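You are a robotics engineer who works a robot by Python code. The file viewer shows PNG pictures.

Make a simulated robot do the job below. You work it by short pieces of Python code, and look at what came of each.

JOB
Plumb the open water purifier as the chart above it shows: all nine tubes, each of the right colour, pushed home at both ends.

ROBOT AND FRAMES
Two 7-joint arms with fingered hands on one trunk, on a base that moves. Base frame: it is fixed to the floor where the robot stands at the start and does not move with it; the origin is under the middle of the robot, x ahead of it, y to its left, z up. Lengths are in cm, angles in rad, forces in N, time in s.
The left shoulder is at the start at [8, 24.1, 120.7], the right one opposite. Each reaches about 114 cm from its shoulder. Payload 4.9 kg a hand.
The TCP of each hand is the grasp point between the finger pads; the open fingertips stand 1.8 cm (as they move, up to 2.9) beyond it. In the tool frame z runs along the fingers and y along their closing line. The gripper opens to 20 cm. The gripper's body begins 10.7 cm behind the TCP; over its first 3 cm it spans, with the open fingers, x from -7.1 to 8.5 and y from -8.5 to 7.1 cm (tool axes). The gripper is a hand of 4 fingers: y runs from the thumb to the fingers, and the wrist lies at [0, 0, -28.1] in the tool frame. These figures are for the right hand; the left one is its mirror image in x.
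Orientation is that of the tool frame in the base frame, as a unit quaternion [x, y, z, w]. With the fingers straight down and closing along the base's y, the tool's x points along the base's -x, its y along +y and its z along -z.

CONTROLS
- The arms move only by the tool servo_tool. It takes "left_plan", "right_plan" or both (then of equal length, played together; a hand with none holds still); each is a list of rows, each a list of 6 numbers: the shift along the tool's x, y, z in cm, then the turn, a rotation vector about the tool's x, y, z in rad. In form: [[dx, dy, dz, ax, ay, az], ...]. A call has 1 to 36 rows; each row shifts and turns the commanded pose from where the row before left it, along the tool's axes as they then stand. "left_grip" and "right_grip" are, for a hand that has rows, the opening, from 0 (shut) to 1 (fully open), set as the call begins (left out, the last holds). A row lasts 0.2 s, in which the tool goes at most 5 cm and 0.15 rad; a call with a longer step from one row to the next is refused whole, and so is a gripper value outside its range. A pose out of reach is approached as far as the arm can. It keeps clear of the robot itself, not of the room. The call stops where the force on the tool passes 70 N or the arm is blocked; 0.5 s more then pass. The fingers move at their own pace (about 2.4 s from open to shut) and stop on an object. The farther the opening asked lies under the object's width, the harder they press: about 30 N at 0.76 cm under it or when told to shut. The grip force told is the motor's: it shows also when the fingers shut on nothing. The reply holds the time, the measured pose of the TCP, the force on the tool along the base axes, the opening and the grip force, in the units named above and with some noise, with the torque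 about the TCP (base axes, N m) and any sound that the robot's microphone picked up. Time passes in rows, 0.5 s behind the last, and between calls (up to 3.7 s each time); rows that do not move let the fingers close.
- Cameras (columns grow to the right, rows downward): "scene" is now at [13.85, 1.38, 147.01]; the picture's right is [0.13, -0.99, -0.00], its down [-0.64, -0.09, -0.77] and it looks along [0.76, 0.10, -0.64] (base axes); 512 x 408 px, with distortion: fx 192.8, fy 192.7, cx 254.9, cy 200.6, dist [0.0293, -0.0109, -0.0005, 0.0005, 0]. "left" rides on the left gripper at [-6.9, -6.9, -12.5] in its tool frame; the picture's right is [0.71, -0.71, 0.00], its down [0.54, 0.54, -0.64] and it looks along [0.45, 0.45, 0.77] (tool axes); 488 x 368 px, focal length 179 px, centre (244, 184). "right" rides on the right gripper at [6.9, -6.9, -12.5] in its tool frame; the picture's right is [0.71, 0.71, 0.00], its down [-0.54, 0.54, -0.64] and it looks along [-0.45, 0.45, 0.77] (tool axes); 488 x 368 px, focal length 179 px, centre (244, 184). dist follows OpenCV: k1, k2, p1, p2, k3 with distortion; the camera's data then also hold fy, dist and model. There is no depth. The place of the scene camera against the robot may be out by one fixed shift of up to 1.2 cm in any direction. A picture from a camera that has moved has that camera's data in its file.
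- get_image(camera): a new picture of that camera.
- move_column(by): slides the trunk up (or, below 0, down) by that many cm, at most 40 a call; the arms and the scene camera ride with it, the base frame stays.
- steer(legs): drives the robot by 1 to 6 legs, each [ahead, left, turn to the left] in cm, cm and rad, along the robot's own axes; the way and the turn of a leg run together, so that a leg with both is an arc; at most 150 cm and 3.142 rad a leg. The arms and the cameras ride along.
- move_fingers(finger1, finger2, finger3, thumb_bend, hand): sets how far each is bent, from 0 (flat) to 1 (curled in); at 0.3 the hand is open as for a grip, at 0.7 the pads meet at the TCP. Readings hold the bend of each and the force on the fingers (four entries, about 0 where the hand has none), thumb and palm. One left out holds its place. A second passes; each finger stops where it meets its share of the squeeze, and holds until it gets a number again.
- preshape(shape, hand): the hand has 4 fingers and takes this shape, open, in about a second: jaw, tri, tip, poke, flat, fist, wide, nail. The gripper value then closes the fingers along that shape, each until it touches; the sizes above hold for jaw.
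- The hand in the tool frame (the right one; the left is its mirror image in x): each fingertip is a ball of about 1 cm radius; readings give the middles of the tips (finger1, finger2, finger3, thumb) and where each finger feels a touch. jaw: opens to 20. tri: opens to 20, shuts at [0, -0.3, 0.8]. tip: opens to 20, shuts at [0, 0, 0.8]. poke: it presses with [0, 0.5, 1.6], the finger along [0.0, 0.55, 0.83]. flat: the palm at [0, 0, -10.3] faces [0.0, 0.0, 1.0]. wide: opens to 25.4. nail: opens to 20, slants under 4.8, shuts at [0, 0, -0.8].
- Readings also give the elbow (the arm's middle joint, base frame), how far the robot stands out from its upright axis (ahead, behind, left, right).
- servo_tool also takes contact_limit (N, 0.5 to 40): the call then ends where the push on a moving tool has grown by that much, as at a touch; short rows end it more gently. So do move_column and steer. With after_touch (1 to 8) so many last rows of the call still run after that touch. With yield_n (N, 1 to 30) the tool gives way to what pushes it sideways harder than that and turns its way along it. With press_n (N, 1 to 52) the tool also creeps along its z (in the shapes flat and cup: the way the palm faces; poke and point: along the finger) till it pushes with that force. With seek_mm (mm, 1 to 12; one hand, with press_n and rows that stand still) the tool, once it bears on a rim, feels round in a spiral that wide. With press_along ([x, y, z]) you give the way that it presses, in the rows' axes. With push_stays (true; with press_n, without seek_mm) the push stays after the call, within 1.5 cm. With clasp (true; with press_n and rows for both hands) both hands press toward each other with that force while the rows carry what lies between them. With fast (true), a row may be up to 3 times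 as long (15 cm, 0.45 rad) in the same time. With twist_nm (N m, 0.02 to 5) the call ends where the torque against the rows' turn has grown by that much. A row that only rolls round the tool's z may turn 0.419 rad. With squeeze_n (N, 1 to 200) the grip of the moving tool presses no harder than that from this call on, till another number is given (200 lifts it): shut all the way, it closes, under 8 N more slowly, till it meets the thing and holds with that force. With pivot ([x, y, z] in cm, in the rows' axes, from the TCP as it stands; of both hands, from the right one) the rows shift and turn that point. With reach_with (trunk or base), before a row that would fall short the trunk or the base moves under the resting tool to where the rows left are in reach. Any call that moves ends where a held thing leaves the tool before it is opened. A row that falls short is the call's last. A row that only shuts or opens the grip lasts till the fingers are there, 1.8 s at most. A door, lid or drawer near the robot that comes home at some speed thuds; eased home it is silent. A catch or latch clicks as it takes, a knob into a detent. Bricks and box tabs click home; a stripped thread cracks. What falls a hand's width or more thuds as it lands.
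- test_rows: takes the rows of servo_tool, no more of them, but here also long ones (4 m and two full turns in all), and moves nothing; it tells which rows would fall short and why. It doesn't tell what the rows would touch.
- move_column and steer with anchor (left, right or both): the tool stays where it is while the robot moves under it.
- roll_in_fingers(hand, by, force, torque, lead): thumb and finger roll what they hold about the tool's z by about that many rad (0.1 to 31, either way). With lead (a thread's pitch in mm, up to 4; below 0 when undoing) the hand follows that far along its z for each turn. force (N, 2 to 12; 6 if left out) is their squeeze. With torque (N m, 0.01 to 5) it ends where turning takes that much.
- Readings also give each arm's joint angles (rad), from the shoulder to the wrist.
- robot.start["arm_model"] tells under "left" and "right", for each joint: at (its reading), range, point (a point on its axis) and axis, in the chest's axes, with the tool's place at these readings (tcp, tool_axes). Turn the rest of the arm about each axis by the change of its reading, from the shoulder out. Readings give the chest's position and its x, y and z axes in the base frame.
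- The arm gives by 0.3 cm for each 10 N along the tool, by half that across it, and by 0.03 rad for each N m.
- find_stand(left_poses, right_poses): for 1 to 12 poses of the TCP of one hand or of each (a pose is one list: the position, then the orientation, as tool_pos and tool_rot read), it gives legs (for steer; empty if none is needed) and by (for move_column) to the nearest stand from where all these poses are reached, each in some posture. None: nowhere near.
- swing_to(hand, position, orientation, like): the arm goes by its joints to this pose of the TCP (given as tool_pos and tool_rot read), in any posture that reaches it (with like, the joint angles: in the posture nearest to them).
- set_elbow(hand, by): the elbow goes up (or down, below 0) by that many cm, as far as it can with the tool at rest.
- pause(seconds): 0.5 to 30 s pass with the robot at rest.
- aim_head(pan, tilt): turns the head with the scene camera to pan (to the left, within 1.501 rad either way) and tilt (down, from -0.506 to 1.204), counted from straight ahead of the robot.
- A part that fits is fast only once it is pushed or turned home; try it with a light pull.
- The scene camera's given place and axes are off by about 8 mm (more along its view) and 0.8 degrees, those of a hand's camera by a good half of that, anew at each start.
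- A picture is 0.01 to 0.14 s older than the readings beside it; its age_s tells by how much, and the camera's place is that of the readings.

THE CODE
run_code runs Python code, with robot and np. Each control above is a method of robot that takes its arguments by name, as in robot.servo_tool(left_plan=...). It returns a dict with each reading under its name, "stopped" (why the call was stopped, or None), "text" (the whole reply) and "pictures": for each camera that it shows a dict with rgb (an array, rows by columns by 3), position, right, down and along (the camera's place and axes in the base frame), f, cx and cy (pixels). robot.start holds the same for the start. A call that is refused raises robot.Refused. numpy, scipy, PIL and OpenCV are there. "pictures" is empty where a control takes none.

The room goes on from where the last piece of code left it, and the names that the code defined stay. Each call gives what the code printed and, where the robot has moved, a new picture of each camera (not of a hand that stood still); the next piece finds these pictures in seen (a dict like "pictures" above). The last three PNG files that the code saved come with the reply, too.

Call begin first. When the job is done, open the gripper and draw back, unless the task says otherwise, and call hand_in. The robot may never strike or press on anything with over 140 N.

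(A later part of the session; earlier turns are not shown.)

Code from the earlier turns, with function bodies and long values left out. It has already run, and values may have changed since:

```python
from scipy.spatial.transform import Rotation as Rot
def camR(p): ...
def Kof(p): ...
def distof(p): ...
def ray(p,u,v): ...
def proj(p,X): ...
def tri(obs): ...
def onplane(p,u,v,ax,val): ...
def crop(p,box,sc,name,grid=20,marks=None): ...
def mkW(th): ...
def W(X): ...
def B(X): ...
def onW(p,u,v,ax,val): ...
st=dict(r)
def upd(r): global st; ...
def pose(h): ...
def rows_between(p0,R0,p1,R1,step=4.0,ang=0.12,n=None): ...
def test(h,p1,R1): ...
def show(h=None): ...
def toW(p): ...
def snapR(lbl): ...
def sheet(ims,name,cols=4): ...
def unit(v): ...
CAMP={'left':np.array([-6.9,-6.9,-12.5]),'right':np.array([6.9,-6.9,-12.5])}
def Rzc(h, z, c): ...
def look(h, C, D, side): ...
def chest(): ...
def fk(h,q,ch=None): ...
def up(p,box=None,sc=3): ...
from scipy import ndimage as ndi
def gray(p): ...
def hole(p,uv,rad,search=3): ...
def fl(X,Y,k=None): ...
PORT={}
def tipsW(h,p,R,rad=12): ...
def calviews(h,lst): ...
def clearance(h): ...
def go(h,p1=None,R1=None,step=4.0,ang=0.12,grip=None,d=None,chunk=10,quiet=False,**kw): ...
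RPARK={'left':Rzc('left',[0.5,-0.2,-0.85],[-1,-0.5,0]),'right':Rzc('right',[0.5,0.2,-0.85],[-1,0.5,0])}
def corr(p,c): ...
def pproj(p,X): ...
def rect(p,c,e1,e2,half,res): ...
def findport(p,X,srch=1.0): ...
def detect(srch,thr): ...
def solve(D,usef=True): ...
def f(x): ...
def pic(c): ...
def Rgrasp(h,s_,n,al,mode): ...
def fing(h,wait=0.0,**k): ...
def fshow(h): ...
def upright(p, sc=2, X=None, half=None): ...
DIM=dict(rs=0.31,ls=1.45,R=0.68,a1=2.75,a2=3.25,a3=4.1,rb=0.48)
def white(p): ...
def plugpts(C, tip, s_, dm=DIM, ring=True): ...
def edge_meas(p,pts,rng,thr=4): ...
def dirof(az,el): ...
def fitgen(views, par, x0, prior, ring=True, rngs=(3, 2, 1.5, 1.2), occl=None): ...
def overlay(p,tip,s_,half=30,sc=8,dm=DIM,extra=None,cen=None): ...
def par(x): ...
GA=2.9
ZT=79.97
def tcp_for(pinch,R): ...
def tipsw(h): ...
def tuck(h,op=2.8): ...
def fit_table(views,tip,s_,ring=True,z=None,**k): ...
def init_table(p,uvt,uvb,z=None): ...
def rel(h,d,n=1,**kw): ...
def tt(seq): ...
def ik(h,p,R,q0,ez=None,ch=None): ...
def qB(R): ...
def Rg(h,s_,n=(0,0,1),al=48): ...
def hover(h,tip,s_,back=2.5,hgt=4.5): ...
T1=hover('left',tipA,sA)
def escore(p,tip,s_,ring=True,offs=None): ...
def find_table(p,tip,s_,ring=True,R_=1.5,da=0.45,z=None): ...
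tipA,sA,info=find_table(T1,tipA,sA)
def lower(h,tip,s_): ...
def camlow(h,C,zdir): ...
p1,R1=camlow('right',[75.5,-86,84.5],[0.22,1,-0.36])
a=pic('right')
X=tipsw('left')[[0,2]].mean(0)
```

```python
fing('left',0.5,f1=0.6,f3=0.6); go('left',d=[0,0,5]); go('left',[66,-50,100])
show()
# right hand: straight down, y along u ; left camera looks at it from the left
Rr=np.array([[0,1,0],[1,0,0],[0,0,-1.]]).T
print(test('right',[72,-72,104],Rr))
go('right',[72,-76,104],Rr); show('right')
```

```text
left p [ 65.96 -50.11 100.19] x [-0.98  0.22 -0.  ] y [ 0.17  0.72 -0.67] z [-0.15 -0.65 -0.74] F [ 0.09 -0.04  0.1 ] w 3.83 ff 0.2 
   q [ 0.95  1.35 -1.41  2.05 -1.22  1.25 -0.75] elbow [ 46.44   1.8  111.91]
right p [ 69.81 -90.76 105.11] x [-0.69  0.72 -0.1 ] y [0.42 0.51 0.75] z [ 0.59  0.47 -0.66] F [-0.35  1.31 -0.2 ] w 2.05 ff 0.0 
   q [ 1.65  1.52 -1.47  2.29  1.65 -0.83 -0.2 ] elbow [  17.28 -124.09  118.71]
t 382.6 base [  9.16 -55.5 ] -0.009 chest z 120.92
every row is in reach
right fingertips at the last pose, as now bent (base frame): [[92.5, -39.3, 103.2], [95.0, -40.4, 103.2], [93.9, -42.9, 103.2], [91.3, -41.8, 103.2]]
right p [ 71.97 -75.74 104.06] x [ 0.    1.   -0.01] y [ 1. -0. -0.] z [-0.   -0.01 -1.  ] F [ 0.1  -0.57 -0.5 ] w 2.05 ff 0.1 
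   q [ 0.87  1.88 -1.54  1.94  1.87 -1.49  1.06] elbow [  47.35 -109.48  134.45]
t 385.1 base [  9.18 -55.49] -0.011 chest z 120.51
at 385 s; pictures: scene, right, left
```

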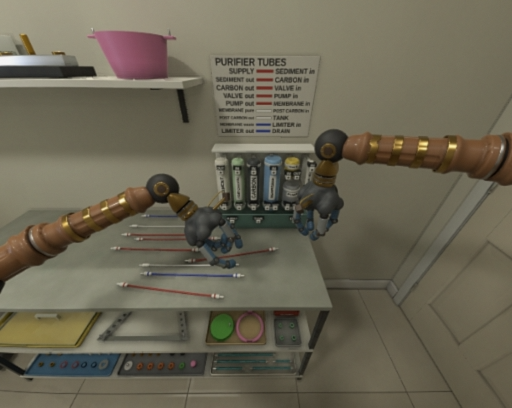

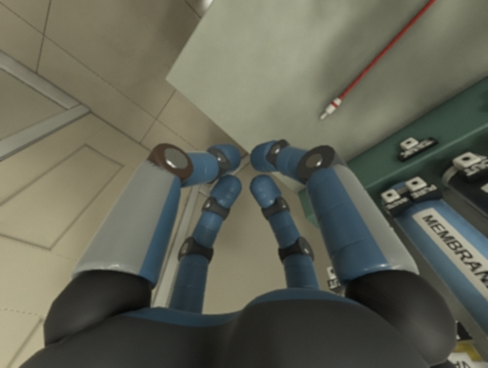

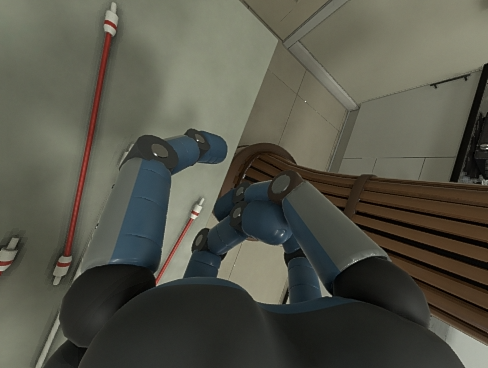

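```python
Rr=Rot.from_rotvec([0,0,0.35]).as_matrix()@np.array([[0,1,0],[1,0,0],[0,0,-1.]]).T
go('right',[70,-76,104],Rr)
upd(robot.preshape(shape='nail',hand='right')); upd(robot.servo_tool(right_plan=[[0]*6],right_grip=0.075)); upd(robot.pause(seconds=1.5)); fshow('right')
p1,R1=look('left',[72,-55,103],[-0.1,-1,0.0],[0,0,-1]); 
R1=Rzc('left',[0.35,-1,-0.3],[1,0,-0.3]); p1=np.array([74,-56,103])-R1@CAMP['left']; print(p1,test('left',p1,R1))
show()
```

```text
[0.0, 0.73, 0.0, 0.62] [[14.1, -0.05, -0.86], [0.02, 1.62, -0.75], [-14.58, 0.03, -1.35], [-0.01, -1.7, -0.74]] [0.1, 0.1, 0.0, 0.0, 0.1, 0.1] 1.55 {}
[ 69.14 -71.02 101.53] every row is in reach
left fingertips at the last pose, as now bent (base frame): [[91.5, -40.1, 98.3], [87.7, -35.6, 104.3], [89.6, -43.7, 103.9], [86.8, -40.4, 100.9]]
left p [ 65.97 -49.97 100.21] x [-0.97  0.22 -0.  ] y [ 0.17  0.72 -0.67] z [-0.15 -0.66 -0.74] F [-0.56  0.22  0.5 ] w 3.86 ff 0.1 
   q [ 0.95  1.36 -1.41  2.05 -1.21  1.25 -0.74] elbow [ 46.61   1.54 111.9 ]
right p [ 70.07 -76.37 103.94] x [-0.34  0.94  0.01] y [ 0.94  0.34 -0.  ] z [-0.  0. -1.] F [ 0.22  0.02 -0.4 ] w 1.55 ff 0.1 
   q [ 0.9   1.84 -1.49  1.99  1.85 -1.53  0.74] elbow [  46.76 -111.18  132.76]
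t 393.3 base [  9.16 -55.5 ] -0.009 chest z 120.56
at 393 s; pictures: scene, right
```

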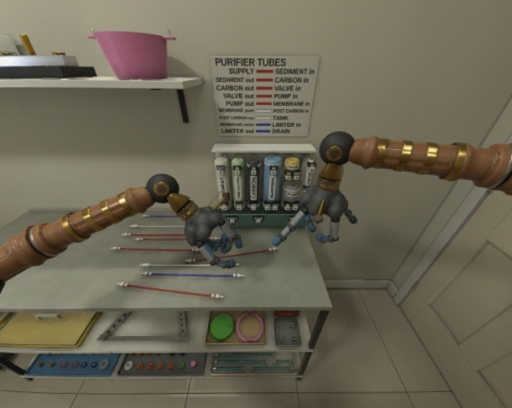

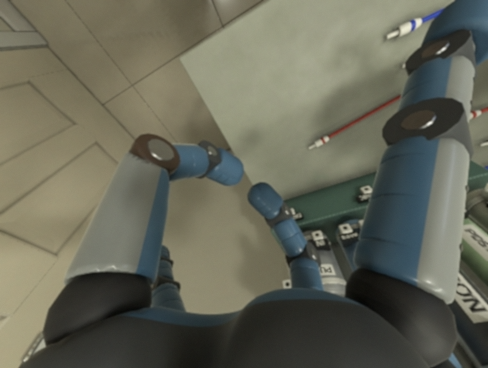

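```python
a=pic('left'); b=pic('right')
t0,s0=init_table(a,(114,3),(111,24)); print(t0,s0)
t1,s1=init_table(b,(308.5,148.5),(324,140)); print(t1,s1)
print(init_table(a,(56,284),(64,262)))
tipA,sA,info=find_table(b,t1,s1); print(tipA,sA,info); overlay(b,tipA,sA).save('a.png')
go('left',[62,-30,104]); show('left')
```

```text
[ 85.   -67.77  80.65] [ 0.21 -0.98  0.  ]
[ 85.19 -67.49  80.65] [ 0.18 -0.98  0.  ]
(array([ 78.25, -27.22,  80.65]), array([-0.05,  1.  ,  0.  ]))
[ 85.06 -67.43  80.65] [ 0.16 -0.99  0.  ] (np.float64(34.3), 43, 43, 0.15)
left p [ 61.77 -30.28 103.77] x [-0.97  0.22 -0.  ] y [ 0.17  0.72 -0.67] z [-0.15 -0.66 -0.74] F [-1.06 -0.23  1.3 ] w 3.8 ff 0.1 
   q [ 1.32  1.35 -1.31  2.05 -1.02  1.52 -1.01] elbow [ 32.92   9.93 111.69]
t 395.7 base [  9.16 -55.5 ] -0.009 chest z 120.48
at 396 s; pictures: scene, left, a.png
```

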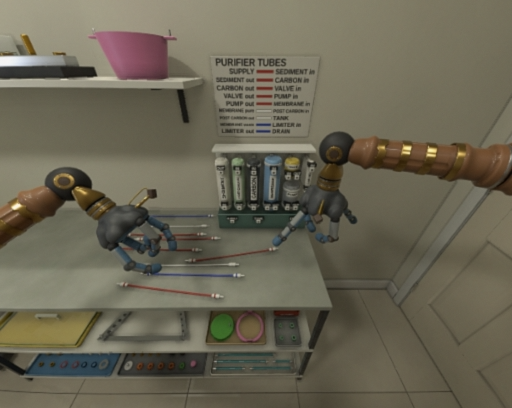

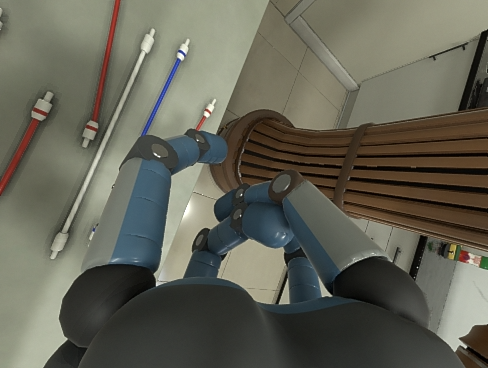

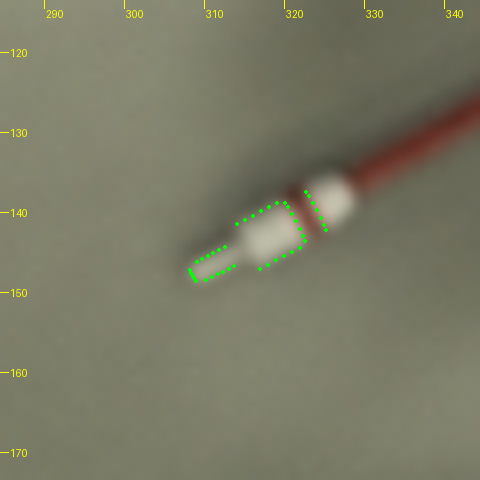

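```python
def Rvert(xdir):
    x=unit([xdir[0],xdir[1],0]); z=np.array([0,0,-1.]); return np.array([x,np.cross(z,x),z]).T
def grip(h,w,n=1,**k): return upd(robot.servo_tool(**{h+'_plan':[[0]*6]*n,h+'_grip':w/20},**k))
upd(robot.preshape(shape='tip',hand='right')); grip('right',2.6); upd(robot.pause(seconds=1))
Rv=Rvert(-sA); pin=tipA-2.5*sA
go('right',[pin[0],pin[1],92],Rv); go('right',[pin[0],pin[1],ZT+3.0],Rv,step=2); show('right')
r=go('right',[pin[0],pin[1],ZT+1.3],Rv,step=0.07,contact_limit=1.5,chunk=36,quiet=True); show('right'); fshow('right'); print(tipsw('right'))
rel('right',[0,0,0.04])
grip('right',0,6,squeeze_n=8); show('right'); fshow('right'); print(tipsw('right'))
```

```text
right p [ 84.65 -64.72  82.79] x [-0.15  0.99  0.01] y [0.99 0.15 0.  ] z [ 0.    0.01 -1.  ] F [-0.54 -0.01  0.1 ] w 2.58 ff 0.1 
   q [ 0.47  1.55 -1.78  1.48  1.57 -1.35  0.84] elbow [ 58.64 -96.3  120.1 ]
t 404.8 base [  9.16 -55.5 ] -0.009 chest z 121.49
STOPPED: stopped in row 15 (right hand): the force on the tool changed by as much as was asked; the commanded pose now lies on the row's line, as far along as the tool got
right p [ 84.57 -64.86  81.99] x [-0.15  0.99 -0.  ] y [0.99 0.15 0.  ] z [ 0. -0. -1.] F [-0.65  0.25  0.  ] w 2.58 ff 0.1 
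   q [ 0.47  1.55 -1.79  1.47  1.56 -1.35  0.84] elbow [ 58.57 -96.4  119.36]
t 408.3 base [  9.16 -55.5 ] -0.009 chest z 121.49
[0.0, 0.65, 0.0, 0.65] [[14.5, 0.02, -1.27], [0.0, 2.28, 0.78], [-14.58, 0.0, -1.27], [-0.02, -2.34, 0.79]] [0.1, 0.0, 0.1, 0.1, 0.1, 0.1] 2.58 {}
[[ 82.36 -50.53  83.21]
 [ 86.82 -64.51  81.21]
 [ 86.81 -79.26  83.31]
 [ 82.26 -65.24  81.2 ]]
right p [ 84.57 -64.88  82.04] x [-0.15  0.99 -0.  ] y [0.99 0.15 0.  ] z [ 0. -0. -1.] F [ 0.15 -0.17 -0.1 ] w 0.76 ff 4.4 
   q [ 0.47  1.55 -1.79  1.47  1.56 -1.35  0.84] elbow [ 58.58 -96.48 119.56]
t 411.2 base [  9.16 -55.5 ] -0.009 chest z 121.49
[0.22, 0.68, 0.21, 0.68] [[12.13, 0.02, 0.28], [0.07, 1.39, 0.83], [-12.31, -0.04, 0.33], [0.01, -1.37, 0.8]] [0.0, 4.0, 0.1, 0.0, 3.9, 0.0] 0.76 {'right_touch': [None, [-0.01, 0.74, 1.18], None, [-0.01, -0.66, 1.08]]}
[[ 82.73 -52.89  81.72]
 [ 85.94 -64.6   81.21]
 [ 86.42 -77.05  81.75]
 [ 83.22 -65.09  81.24]]
at 411 s; pictures: scene, right
```

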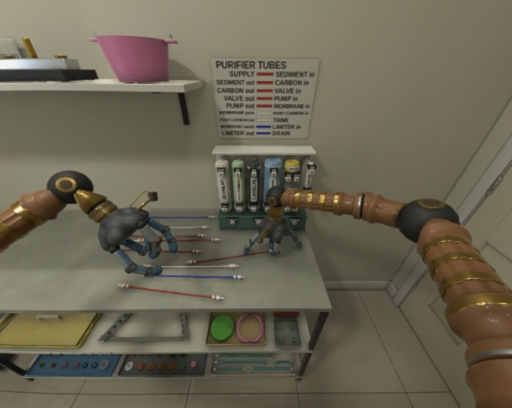

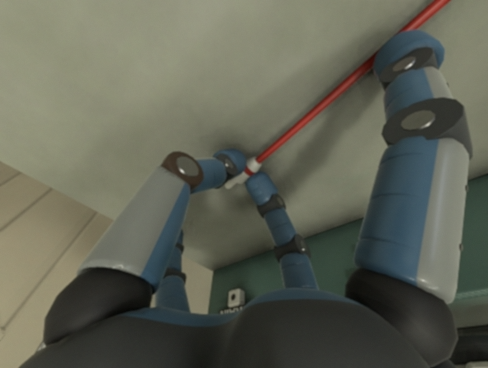

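```python
rel('right',[0,0,1.5],3); fshow('right'); a=pic('right')
rel('right',[-3,0,8],6); fshow('right'); b=pic('right')
sheet([crop(p,(200,130,290,220),7,None) for p in (a,b)],'a.png',2)
crop(pic('scene'),(160,170,340,290),6,'b.png')
```

```text
[0.18, 0.68, 0.18, 0.68] [[12.86, -0.06, -0.04], [0.07, 1.39, 0.83], [-12.69, 0.1, -0.04], [0.01, -1.37, 0.8]] [0.0, 4.1, 0.0, 0.0, 4.0, 0.0] 0.75 {'right_touch': [None, [0.0, 0.73, 1.04], None, [-0.03, -0.51, 1.06]]}
[0.18, 0.68, 0.18, 0.68] [[12.86, -0.06, -0.04], [0.07, 1.39, 0.83], [-12.69, 0.1, -0.04], [0.01, -1.37, 0.8]] [0.0, 4.0, 0.0, 0.1, 4.0, 0.1] 0.75 {'right_touch': [None, [-0.11, 0.66, 1.1], None, [-0.03, -0.58, 1.08]]}
at 415 s; pictures: scene, right, a.png, b.png
```

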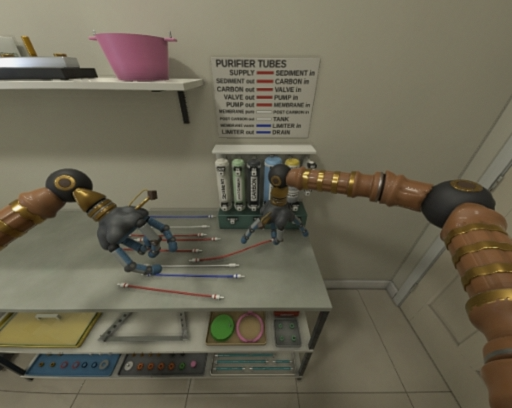

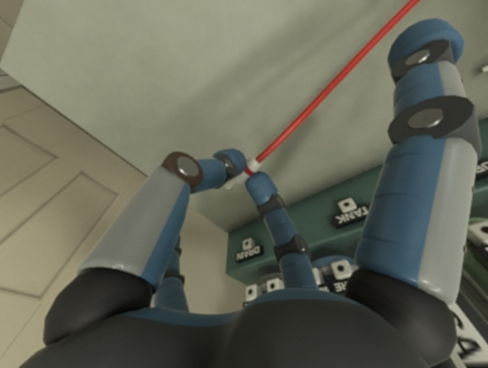

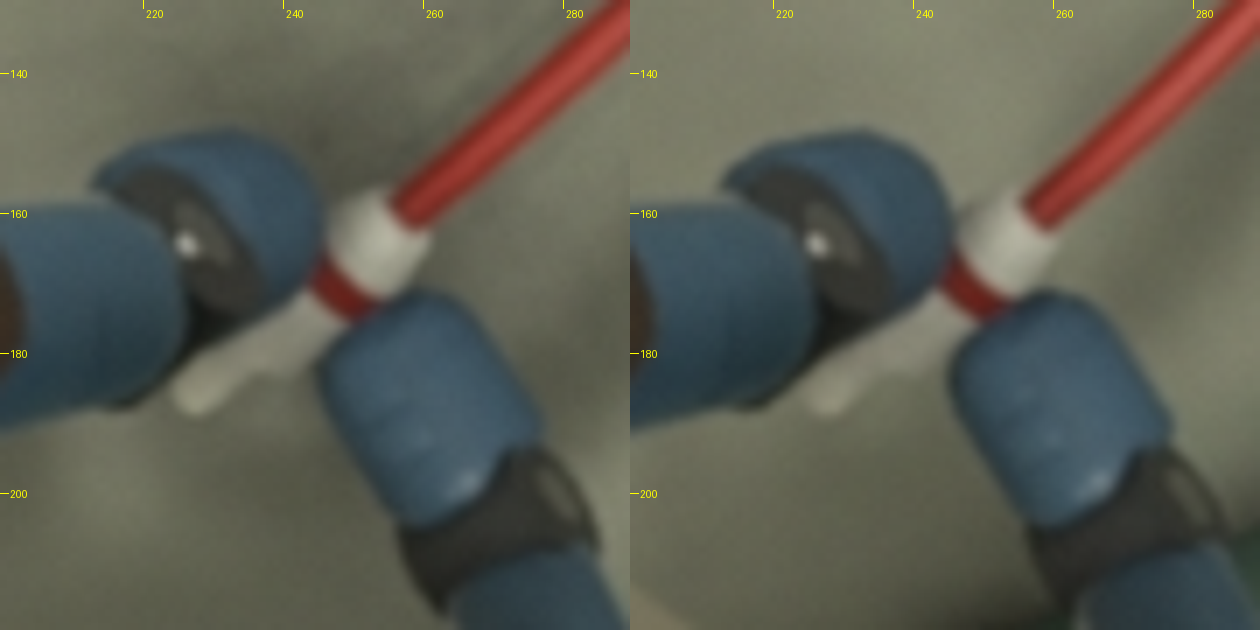

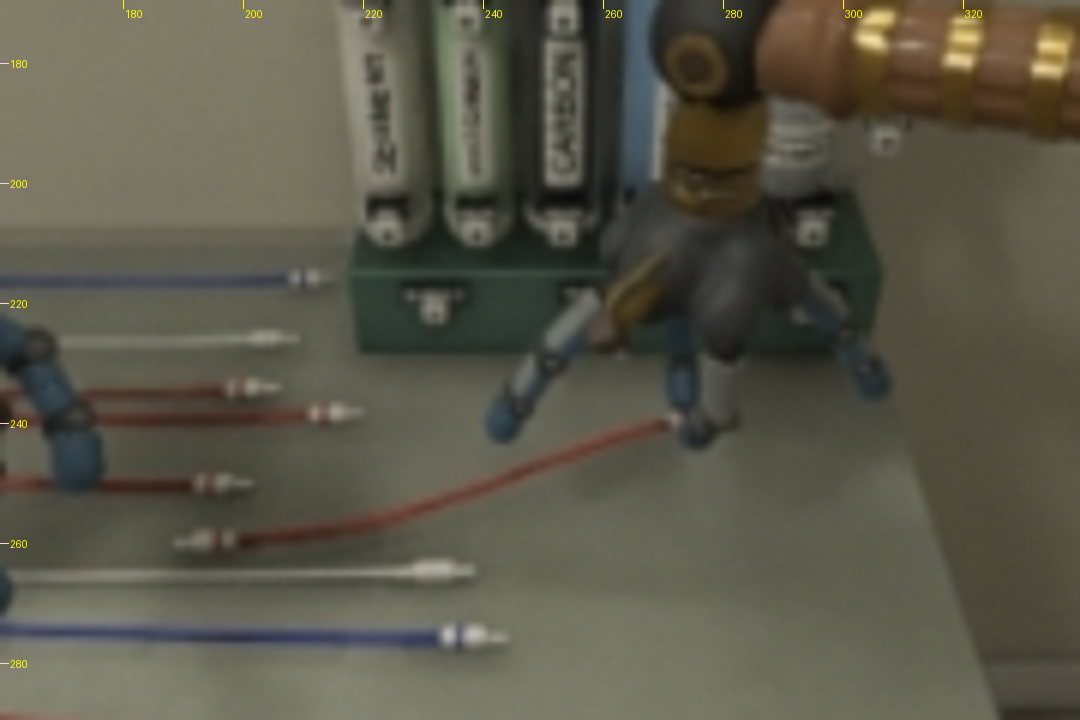

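```python
p,R=pose('right'); go('right',[p[0],p[1],ZT+2.15],R,step=1.5); grip('right',2.8,4); go('right',d=[0,0,12]); 
upd(robot.preshape(shape='jaw',hand='right')); grip('right',2)
go('right',[66,-98,110],RPARK['right'])
tipA=np.array([p[0],p[1],ZT+.68])+2.5*sA
fing('left',0.5,f1=0.63,f3=0.63)
T1=hover('left',tipA,sA); tipA,sA,info=find_table(T1,tipA,sA); print(tipA,sA,info); overlay(T1,tipA,sA).save('a.png')
GA=2.7
lower('left',tipA,sA); show('left')
```

```text
[ 81.8  -67.68  80.66] [ 0.14 -0.99  0.  ] (np.float64(34.3), 40, 43, 0.12)
STOPPED: stopped in row 11 (left hand): the force on the tool changed by as much as was asked; the commanded pose now lies on the row's line, as far along as the tool got
[0.64, 1.0, 0.63, 0.88] [[-2.57, 0.12, 0.77], [-0.08, -2.36, -7.02], [2.66, 0.0, 0.91], [0.03, 2.36, -2.8]] [1.0, 0.0, 0.4, 0.0, 0.0, 0.0] 3.45 {'left_touch': [[-2.42, 0.74, 1.88], None, [2.63, 0.5, 1.97], None]}
[[ 84.03 -64.54  81.23]
 [ 78.87 -65.46  81.22]] [ 81.41 -65.01  80.66] [-0.18  0.93  2.4 ]
left p [ 81.42 -64.48  81.89] x [-0.99 -0.14  0.  ] y [-0.11  0.74 -0.67] z [ 0.09 -0.66 -0.74] F [-0.18  0.93  2.4 ] w 3.45 ff 0.6 
   q [ 0.59  1.22 -1.62  1.63 -1.61  0.87 -0.49] elbow [ 54.79 -11.31 105.68]
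t 438.0 base [  9.16 -55.5 ] -0.009 chest z 121.2
at 438 s; pictures: scene, right, left, a.png
```

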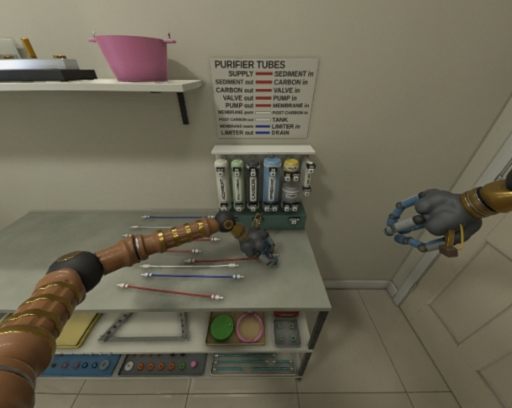

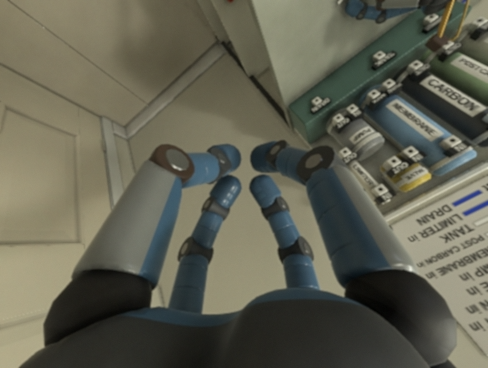

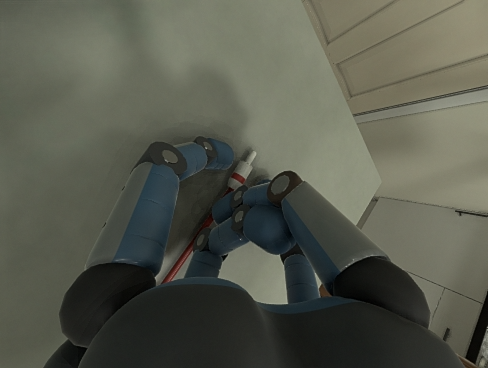

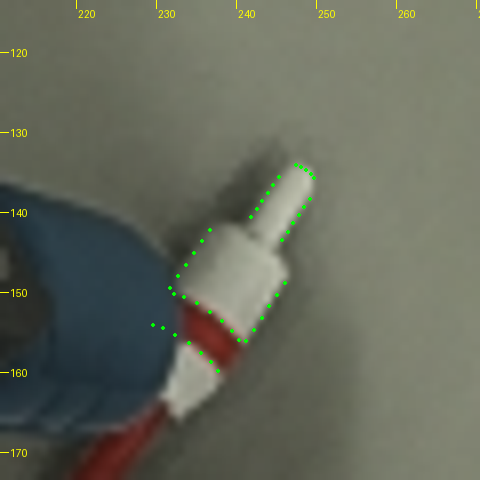

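```python
rel('left',[0,0,0.04]); fshow('left')
for b in (0.66,0.675,0.69,0.70):
    fing('left',0.8,f1=b,f3=b); print(b,pose('left')[0],W(st['left_mean force'])); fshow('left')
crop(pic('left'),(200,130,290,220),8,'a.png')
```

```text
STOPPED: stopped in row 1 (left hand): the held thing left the tool; the commanded pose is now the measured one
[0.62, 1.0, 0.63, 0.88] [[-2.84, -0.25, 1.0], [-0.08, -2.36, -7.02], [2.69, -0.05, 0.85], [0.02, 2.39, -2.76]] [0.5, 0.1, 0.0, 0.0, 0.0, 0.1] 3.89 {'left_touch': [[-2.71, 0.41, 2.15], None, None, None]}
0.66 [ 81.41 -64.47  81.88] [-0.14  0.06  0.46]
[0.66, 1.0, 0.66, 0.89] [[-1.89, 0.0, 0.8], [0.04, -2.39, -7.02], [1.83, -0.03, 0.79], [0.01, 2.34, -2.66]] [0.2, 0.1, 0.1, 0.1, 0.1, 0.0] 3.14 {}
0.675 [ 81.41 -64.47  81.88] [-0.07 -0.06  0.14]
[0.67, 1.0, 0.67, 0.9] [[-1.67, -0.04, 0.79], [-0.04, -2.39, -6.92], [1.73, 0.03, 0.82], [0.0, 2.36, -2.91]] [0.1, 0.0, 0.1, 0.0, 0.0, 0.1] 3.23 {}
0.69 [ 81.27 -64.31  81.9 ] [-0.08  0.07  0.7 ]
[0.68, 1.0, 0.68, 0.89] [[-1.31, -0.01, 0.98], [-0.01, -2.43, -7.0], [1.27, -0.05, 0.9], [-0.03, 2.43, -3.04]] [5.3, 0.0, 5.6, 0.1, 0.0, 0.0] 3.2 {'left_touch': [[-0.62, 0.23, 1.13], None, [0.62, 0.21, 1.1], None]}
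0.7 [ 81.32 -64.41  82.17] [0.45 1.27 5.39]
[0.68, 1.0, 0.67, 0.88] [[-1.25, -0.07, 1.13], [-0.01, -2.43, -7.0], [1.36, -0.05, 1.14], [-0.03, 2.43, -3.04]] [9.3, 0.1, 8.8, 0.0, 0.1, 0.1] 3.34 {'left_touch': [[-0.67, 0.19, 1.38], None, [0.74, 0.17, 1.31], None]}
at 447 s; pictures: scene, a.png
```

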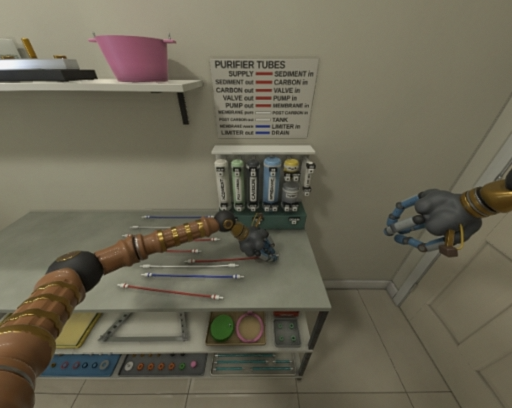

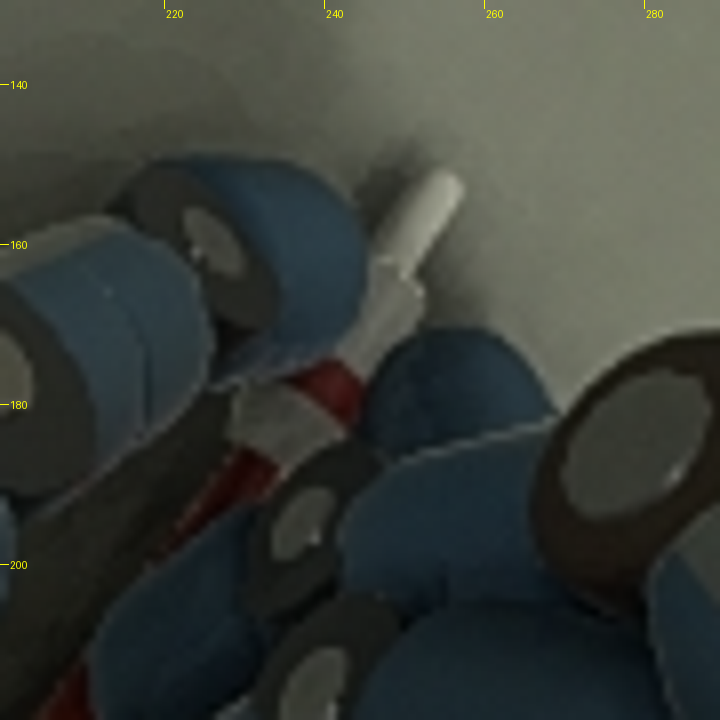

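```python
rel('left',[0,0,1.0],4); fshow('left'); a=pic('left')
upd(robot.pause(seconds=3)); fshow('left')
rel('left',[0,0,4],4); fshow('left'); b=pic('left')
upd(robot.pause(seconds=5)); fshow('left'); c=pic('left')
sheet([crop(p,(205,135,285,215),7,None) for p in (a,b,c)],'a.png',3)
```

```text
[0.68, 1.0, 0.67, 0.89] [[-1.21, 0.19, 1.08], [-0.01, -2.43, -7.0], [1.29, 0.15, 1.09], [-0.01, 2.43, -3.13]] [6.8, 0.0, 7.0, 0.0, 0.0, 0.0] 3.31 {'left_touch': [[-0.52, 0.49, 1.2], None, [0.62, 0.4, 1.4], None]}
[0.68, 1.0, 0.67, 0.88] [[-1.21, 0.19, 1.08], [-0.04, -2.39, -7.09], [1.29, 0.15, 1.09], [-0.01, 2.41, -3.0]] [6.8, 0.0, 7.0, 0.0, 0.0, 0.0] 3.27 {'left_touch': [[-0.53, 0.38, 1.29], None, [0.54, 0.47, 1.29], None]}
[0.68, 1.0, 0.67, 0.89] [[-1.21, 0.19, 1.08], [0.03, -2.39, -7.07], [1.29, 0.15, 1.09], [-0.01, 2.41, -3.0]] [6.7, 0.1, 6.8, 0.0, 0.1, 0.1] 3.33 {'left_touch': [[-0.46, 0.39, 1.21], None, [0.63, 0.39, 1.3], None]}
[0.68, 1.0, 0.67, 0.88] [[-1.21, 0.19, 1.08], [-0.01, -2.39, -7.05], [1.29, 0.15, 1.09], [-0.01, 2.41, -3.0]] [6.8, 0.1, 7.0, 0.0, 0.0, 0.1] 3.32 {'left_touch': [[-0.51, 0.39, 1.23], None, [0.63, 0.47, 1.3], None]}
at 457 s; pictures: scene, left, a.png
```

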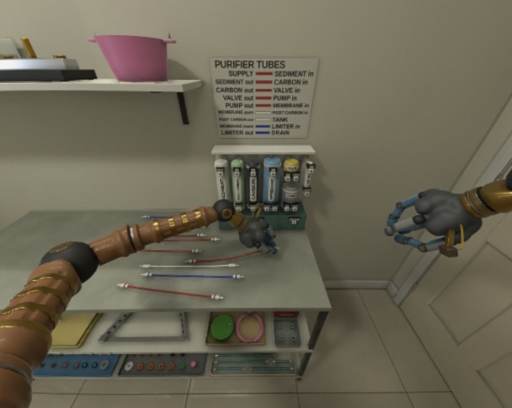

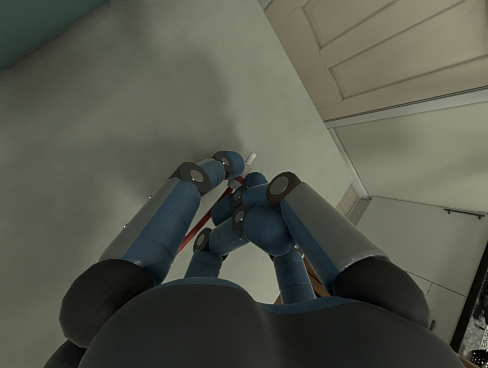

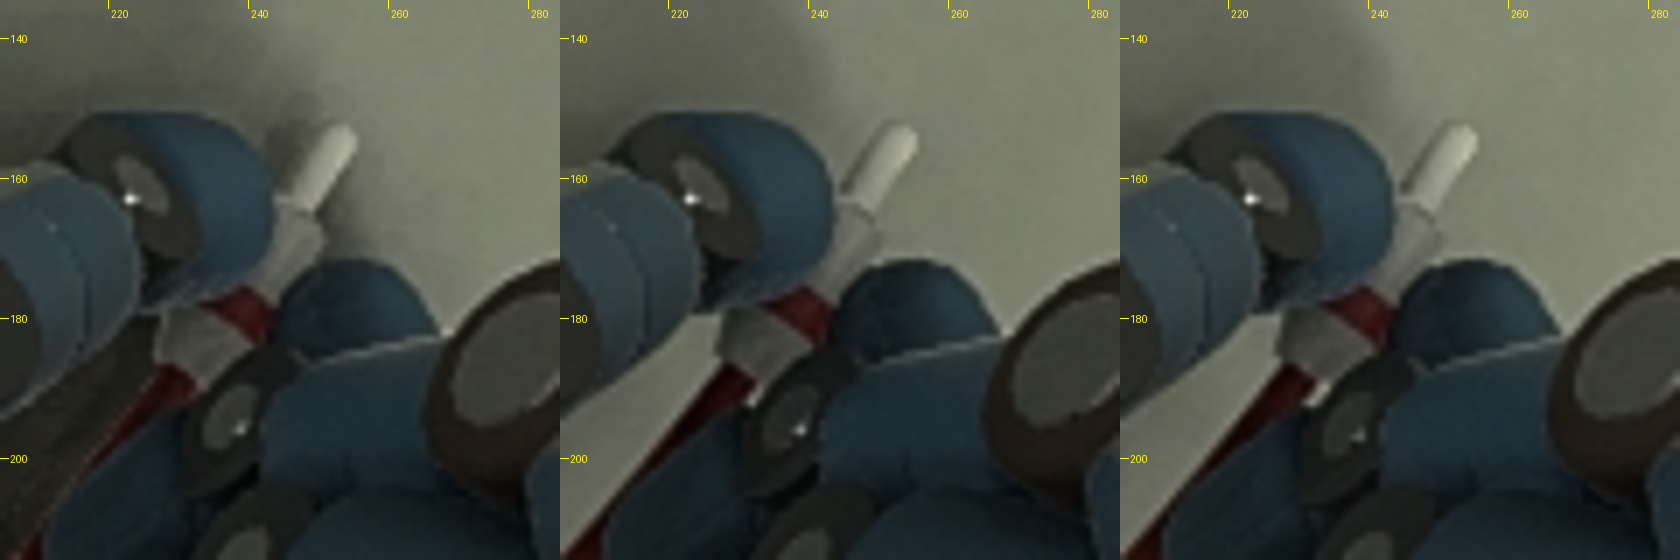

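```python
N_=np.array([1.,0,0])
def camto(h,C,T,side,beta=15):
    Dd=unit(np.array(T,float)-C); s_=np.array(side,float); s_=unit(s_-Dd*(s_@Dd)); b=np.radians(beta)
    R=Rzc(h,Dd*np.cos(b)+s_*np.sin(b),s_*np.cos(b)-Dd*np.sin(b)); return np.array(C,float)-R@CAMP[h],R
G=Rg('left',N_)
print(test('left',[88,-47,88],G))
go('left',[83,-58,92],Rg('left',[1,-1,0]),step=2,ang=0.08); fshow('left')
go('left',tcp_for([89,-45.7,87.5],G),G,step=2,ang=0.08); fshow('left'); show('left')
p1,R1=camto('right',[82,-74,88],[92,-45.7,87],[0.3,0,-1],12); print(p1,test('right',p1,R1))
```

```text
every row is in reach
left fingertips at the last pose, as now bent (base frame): [[99.1, -10.8, 87.0], [96.2, -13.2, 94.9], [100.0, -13.1, 87.0], [95.4, -13.5, 88.6]]
[0.68, 1.0, 0.67, 0.89] [[-1.21, 0.19, 1.08], [-0.01, -2.39, -7.05], [1.29, 0.15, 1.09], [-0.02, 2.37, -3.07]] [6.5, 0.0, 6.6, 0.0, 0.0, 0.0] 3.35 {'left_touch': [[-0.56, 0.37, 1.33], None, [0.63, 0.44, 1.21], None]}
[0.68, 1.0, 0.67, 0.89] [[-1.21, 0.19, 1.08], [-0.01, -2.39, -7.05], [1.29, 0.15, 1.09], [-0.02, 2.37, -3.07]] [6.0, 0.1, 6.2, 0.1, 0.1, 0.0] 3.34 {'left_touch': [[-0.57, 0.41, 1.3], None, [0.55, 0.36, 1.3], None]}
left p [ 88.51 -45.64  88.24] x [ 0. -1.  0.] y [-0.74 -0.   -0.67] z [ 0.67 -0.   -0.74] F [0.26 0.11 0.6 ] w 3.34 ff 6.2 
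   q [ 0.7   1.2  -1.57  1.96 -2.61  1.45  1.24] elbow [ 52.09  -8.1  105.17]
t 461.7 base [  9.16 -55.5 ] -0.009 chest z 121.24
[ 85.03 -59.72  94.2 ] every row is in reach
right fingertips at the last pose, as now bent (base frame): [[99.8, -24.5, 92.4], [99.1, -23.9, 94.9], [101.7, -23.7, 95.7], [102.5, -24.4, 93.1]]
at 462 s; pictures: scene, left
```

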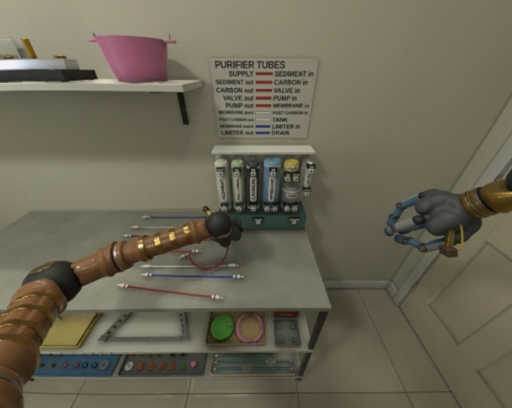

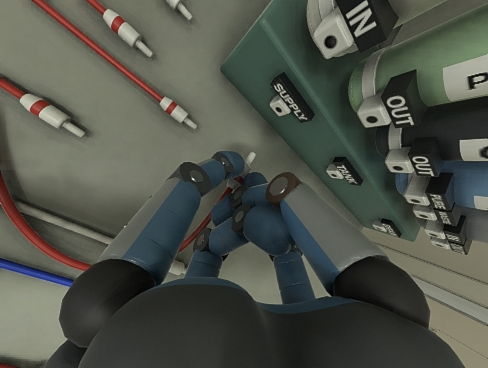

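```python
go('right',p1+[-5,-12,6],R1); go('right',p1,R1,step=3); show('right'); upd(robot.pause(seconds=0.5)); fshow('left')
a=pic('left'); b=pic('right')
def hand2w(h,t,s_):
    p,R=pose(h); return p+R@t,R@s_
def w2hand(h,t,s_):
    p,R=pose(h); return R.T@(t-p),R.T@s_
al=np.radians(48); SH0=np.array([0,-np.sin(al),np.cos(al)]); NH0=np.array([0,-np.cos(al),-np.sin(al)])
TH0=np.array([0,0.15,1.1])+2.7*SH0-0.55*NH0
t,s_=hand2w('left',TH0,SH0); print(t,s_)
sheet([overlay(a,t,s_,half=35,sc=9,extra=[PORT['supply']]),overlay(b,t,s_,half=45,sc=7,extra=[PORT['supply']],cen=t+[2,0,0])],'a.png',2)
```

```text
STOPPED: stopped in row 5 (left hand): the held thing left the tool; the commanded pose is now the measured one
go: off by [-11.5  -21.98   8.06] 1.575
right p [ 85.27 -59.83  94.08] x [-0.53  0.   -0.85] y [-0.76  0.45  0.47] z [ 0.38  0.89 -0.23] F [-0.97 -1.13  0.9 ] w 1.94 ff 0.0 
   q [ 1.    0.98 -1.51  1.78  1.87 -0.61 -1.95] elbow [  40.47 -108.71   96.4 ]
t 468.0 base [  9.16 -55.5 ] -0.009 chest z 121.05
[0.7, 1.0, 0.7, 0.91] [[-0.96, 0.03, 0.83], [-0.01, -2.48, -7.1], [0.99, 0.0, 0.88], [0.04, 2.37, -3.01]] [0.1, 0.1, 0.1, 0.0, 0.0, 0.0] 3.11 {}
[ 91.89 -45.63  86.76] [ 1.  0. -0.]
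at 469 s; pictures: scene, right, a.png
```

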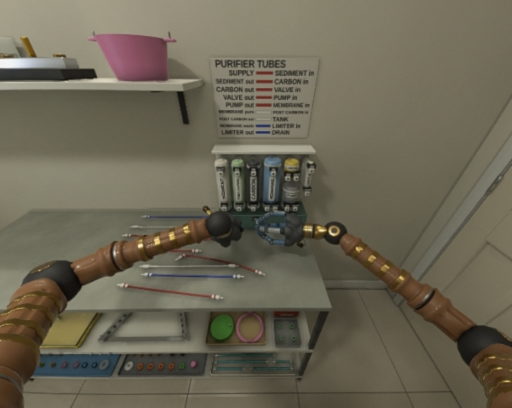

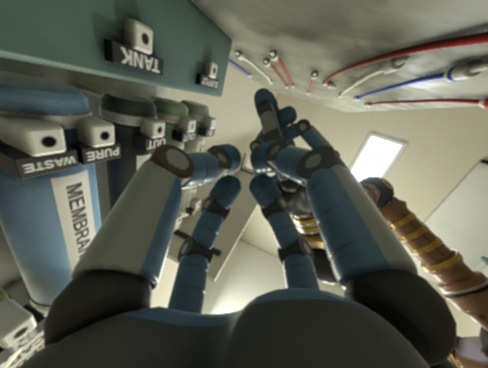

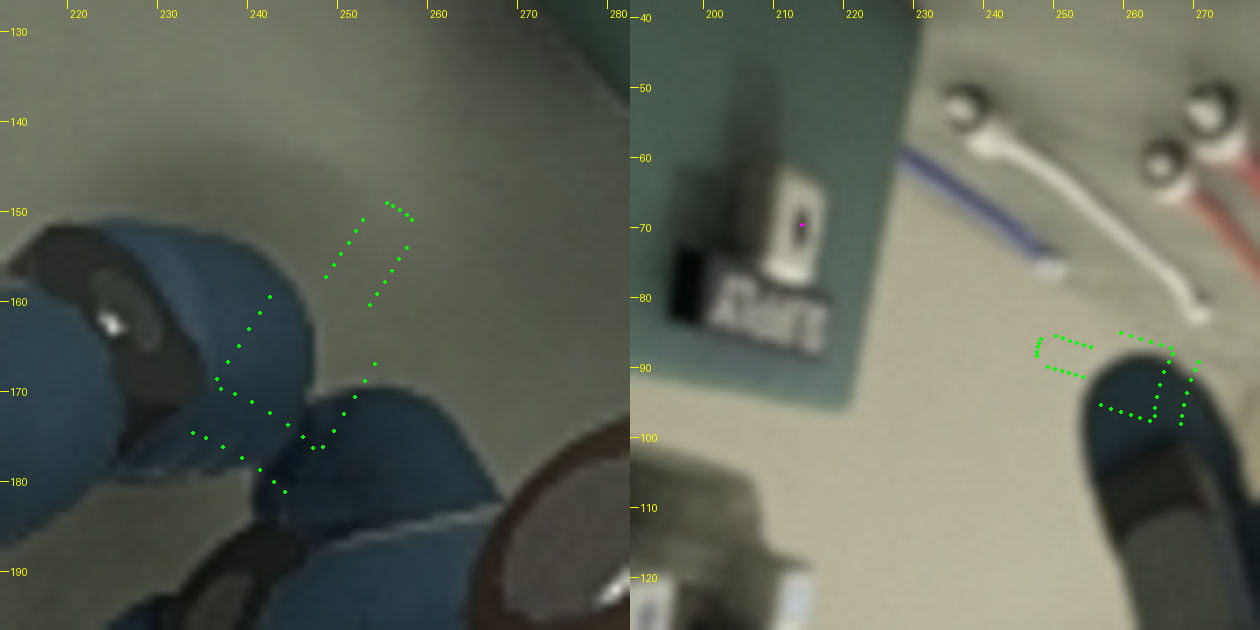

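```python
class Stop(Exception): pass
_go=go
def go(h,*a,**k):
    r=_go(h,*a,**k)
    if r['stopped'] and 'contact_limit' not in k: raise Stop(r['stopped'])
    return r
go('right',d=[-6,-16,8]); go('right',[66,-98,110],RPARK['right'])
go('left',d=[-12,4,16])
fing('left',1.0,f1=0.5,f3=0.5); fing('left',2.0,t=0.5); fing('left',2.5,f2=0.5)
upd(robot.preshape(shape='jaw',hand='left'))
for w in (3,1.6,1.0,0.5,0):
    grip('left',w,5,squeeze_n=30); print(w,st['left_finger_force']); fshow('left')
crop(pic('left'),(200,130,290,220),8,'a.png')
grip('left',5,3)
crop(pic('scene'),(100,190,340,310),5,'b.png')
```

```text
3 0.0
[0.64, 0.64, 0.64, 0.64] [[-2.35, -0.05, 0.81], [-0.03, 2.36, 0.77], [2.43, -0.02, 0.77], [-0.01, -2.53, 0.82]] [0.0, 0.0, 0.1, 0.0, 0.1, 0.0] 3.05 {}
1.6 0.1
[0.67, 0.67, 0.67, 0.67] [[-1.77, -0.02, 0.77], [-0.08, 1.63, 0.84], [1.67, -0.04, 0.79], [0.03, -1.77, 0.8]] [0.0, 0.0, 0.0, 0.0, 0.0, 0.0] 1.59 {}
1.0 0.0
[0.69, 0.68, 0.68, 0.68] [[-1.35, 0.02, 0.84], [0.04, 1.4, 0.85], [1.56, 0.03, 0.81], [0.05, -1.46, 0.94]] [0.1, 0.0, 0.0, 0.0, 0.0, 0.0] 0.95 {}
0.5 16.8
[0.71, 0.71, 0.71, 0.68] [[-1.01, -0.08, 0.57], [-0.05, 0.99, 0.58], [1.01, -0.03, 0.58], [-0.02, -0.99, 0.54]] [0.1, 0.0, 0.0, 0.0, 0.0, 0.0] 0.91 {}
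0 30.1
[0.7, 0.69, 0.7, 0.7] [[-0.88, 0.11, 0.9], [0.03, 0.99, 0.85], [0.93, 0.12, 0.86], [0.01, -0.83, 0.84]] [0.0, 0.1, 0.0, 0.0, 0.1, 0.1] 0.02 {}
at 501 s; pictures: scene, right, left, a.png, b.png
```

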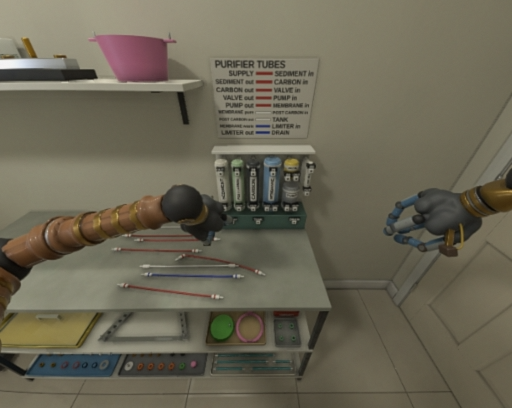

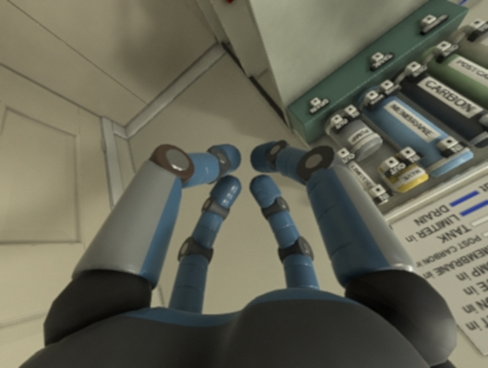

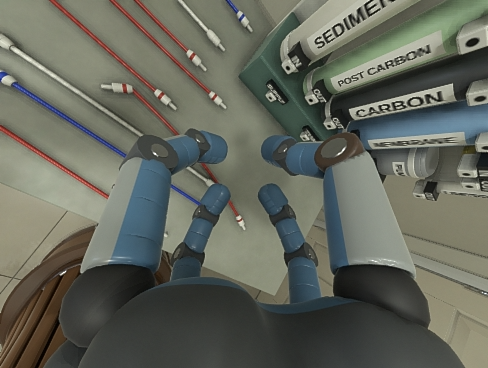

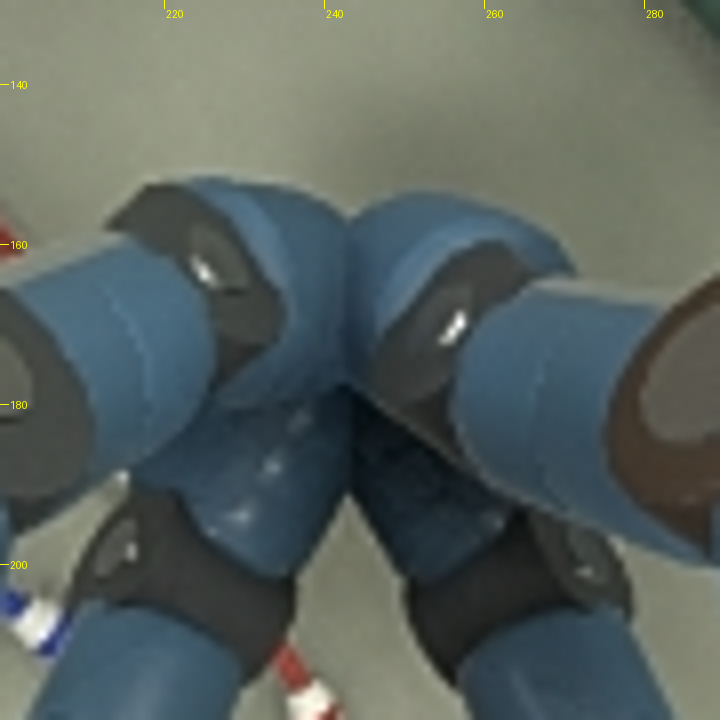

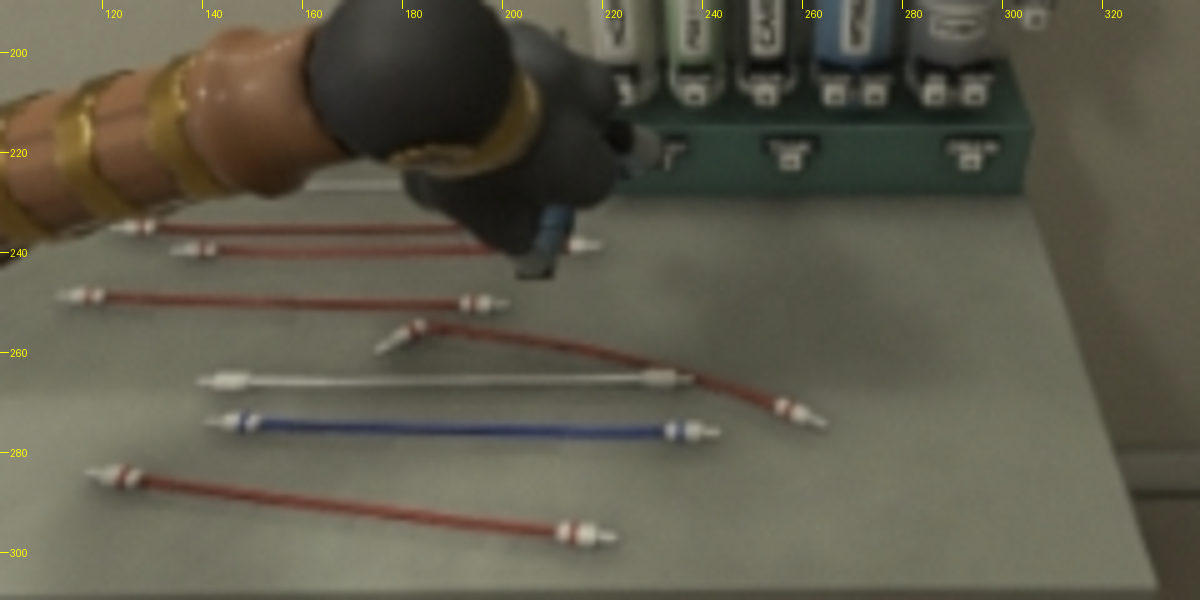

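```python
go('left',[62,-28,108],Rzc('left',[0.3,-0.5,-0.8],[1,0,0])); show('left')
sc=pic('scene'); print(init_table(sc,(264.5,274.5),(256,271)))
t0,s0=init_table(sc,(264.5,274.5),(256,271))
upd(robot.preshape(shape='nail',hand='right')); grip('right',2.4); 
def hoverR(tip,s_,hgt=9,sign=1):
    Rv=Rvert(-sign*np.array(s_)); pin=np.array(tip)-2.5*unit(s_); t=np.array([pin[0],pin[1],ZT+hgt])
    go('right',t+[0,0,10],Rv); go('right',t,Rv); upd(robot.pause(seconds=0.5)); return pic('right')
T1=hoverR(t0,s0); show('right'); fshow('right')
overlay(T1,t0,s0,half=50,sc=8).save('a.png')
```

```text
left p [ 62.26 -28.12 107.76] x [-0.67 -0.71  0.2 ] y [-0.67  0.48 -0.56] z [ 0.3  -0.51 -0.81] F [ 0.37  0.39 -1.8 ] w 5.01 ff 0.2 
   q [ 1.43  1.24 -1.11  2.35 -1.4   1.5   0.21] elbow [ 28.    10.38 108.54]
t 503.1 base [  9.16 -55.5 ] -0.009 chest z 121.12
(array([ 70.1 , -59.79,  80.65]), array([-0.44, -0.9 ,  0.  ]))
go: off by [ 0.32 -0.26 -0.45] 0.006
right p [ 71.51 -57.79  88.52] x [0.44 0.9  0.  ] y [ 0.9  -0.44  0.  ] z [ 0.01  0.   -1.  ] F [-0.06  0.13  0.  ] w 2.39 ff 0.0 
   q [ 0.47  1.69 -1.76  1.86  1.62 -1.35  1.82] elbow [ 58.41 -96.6  125.61]
t 513.6 base [  9.16 -55.5 ] -0.009 chest z 121.13
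[0.0, 0.71, 0.0, 0.6] [[14.63, 0.1, -1.31], [0.06, 2.11, -0.86], [-14.66, -0.05, -1.41], [0.05, -2.15, -0.8]] [0.1, 0.1, 0.0, 0.0, 0.1, 0.0] 2.39 {}
at 514 s; pictures: scene, right, left, a.png
```

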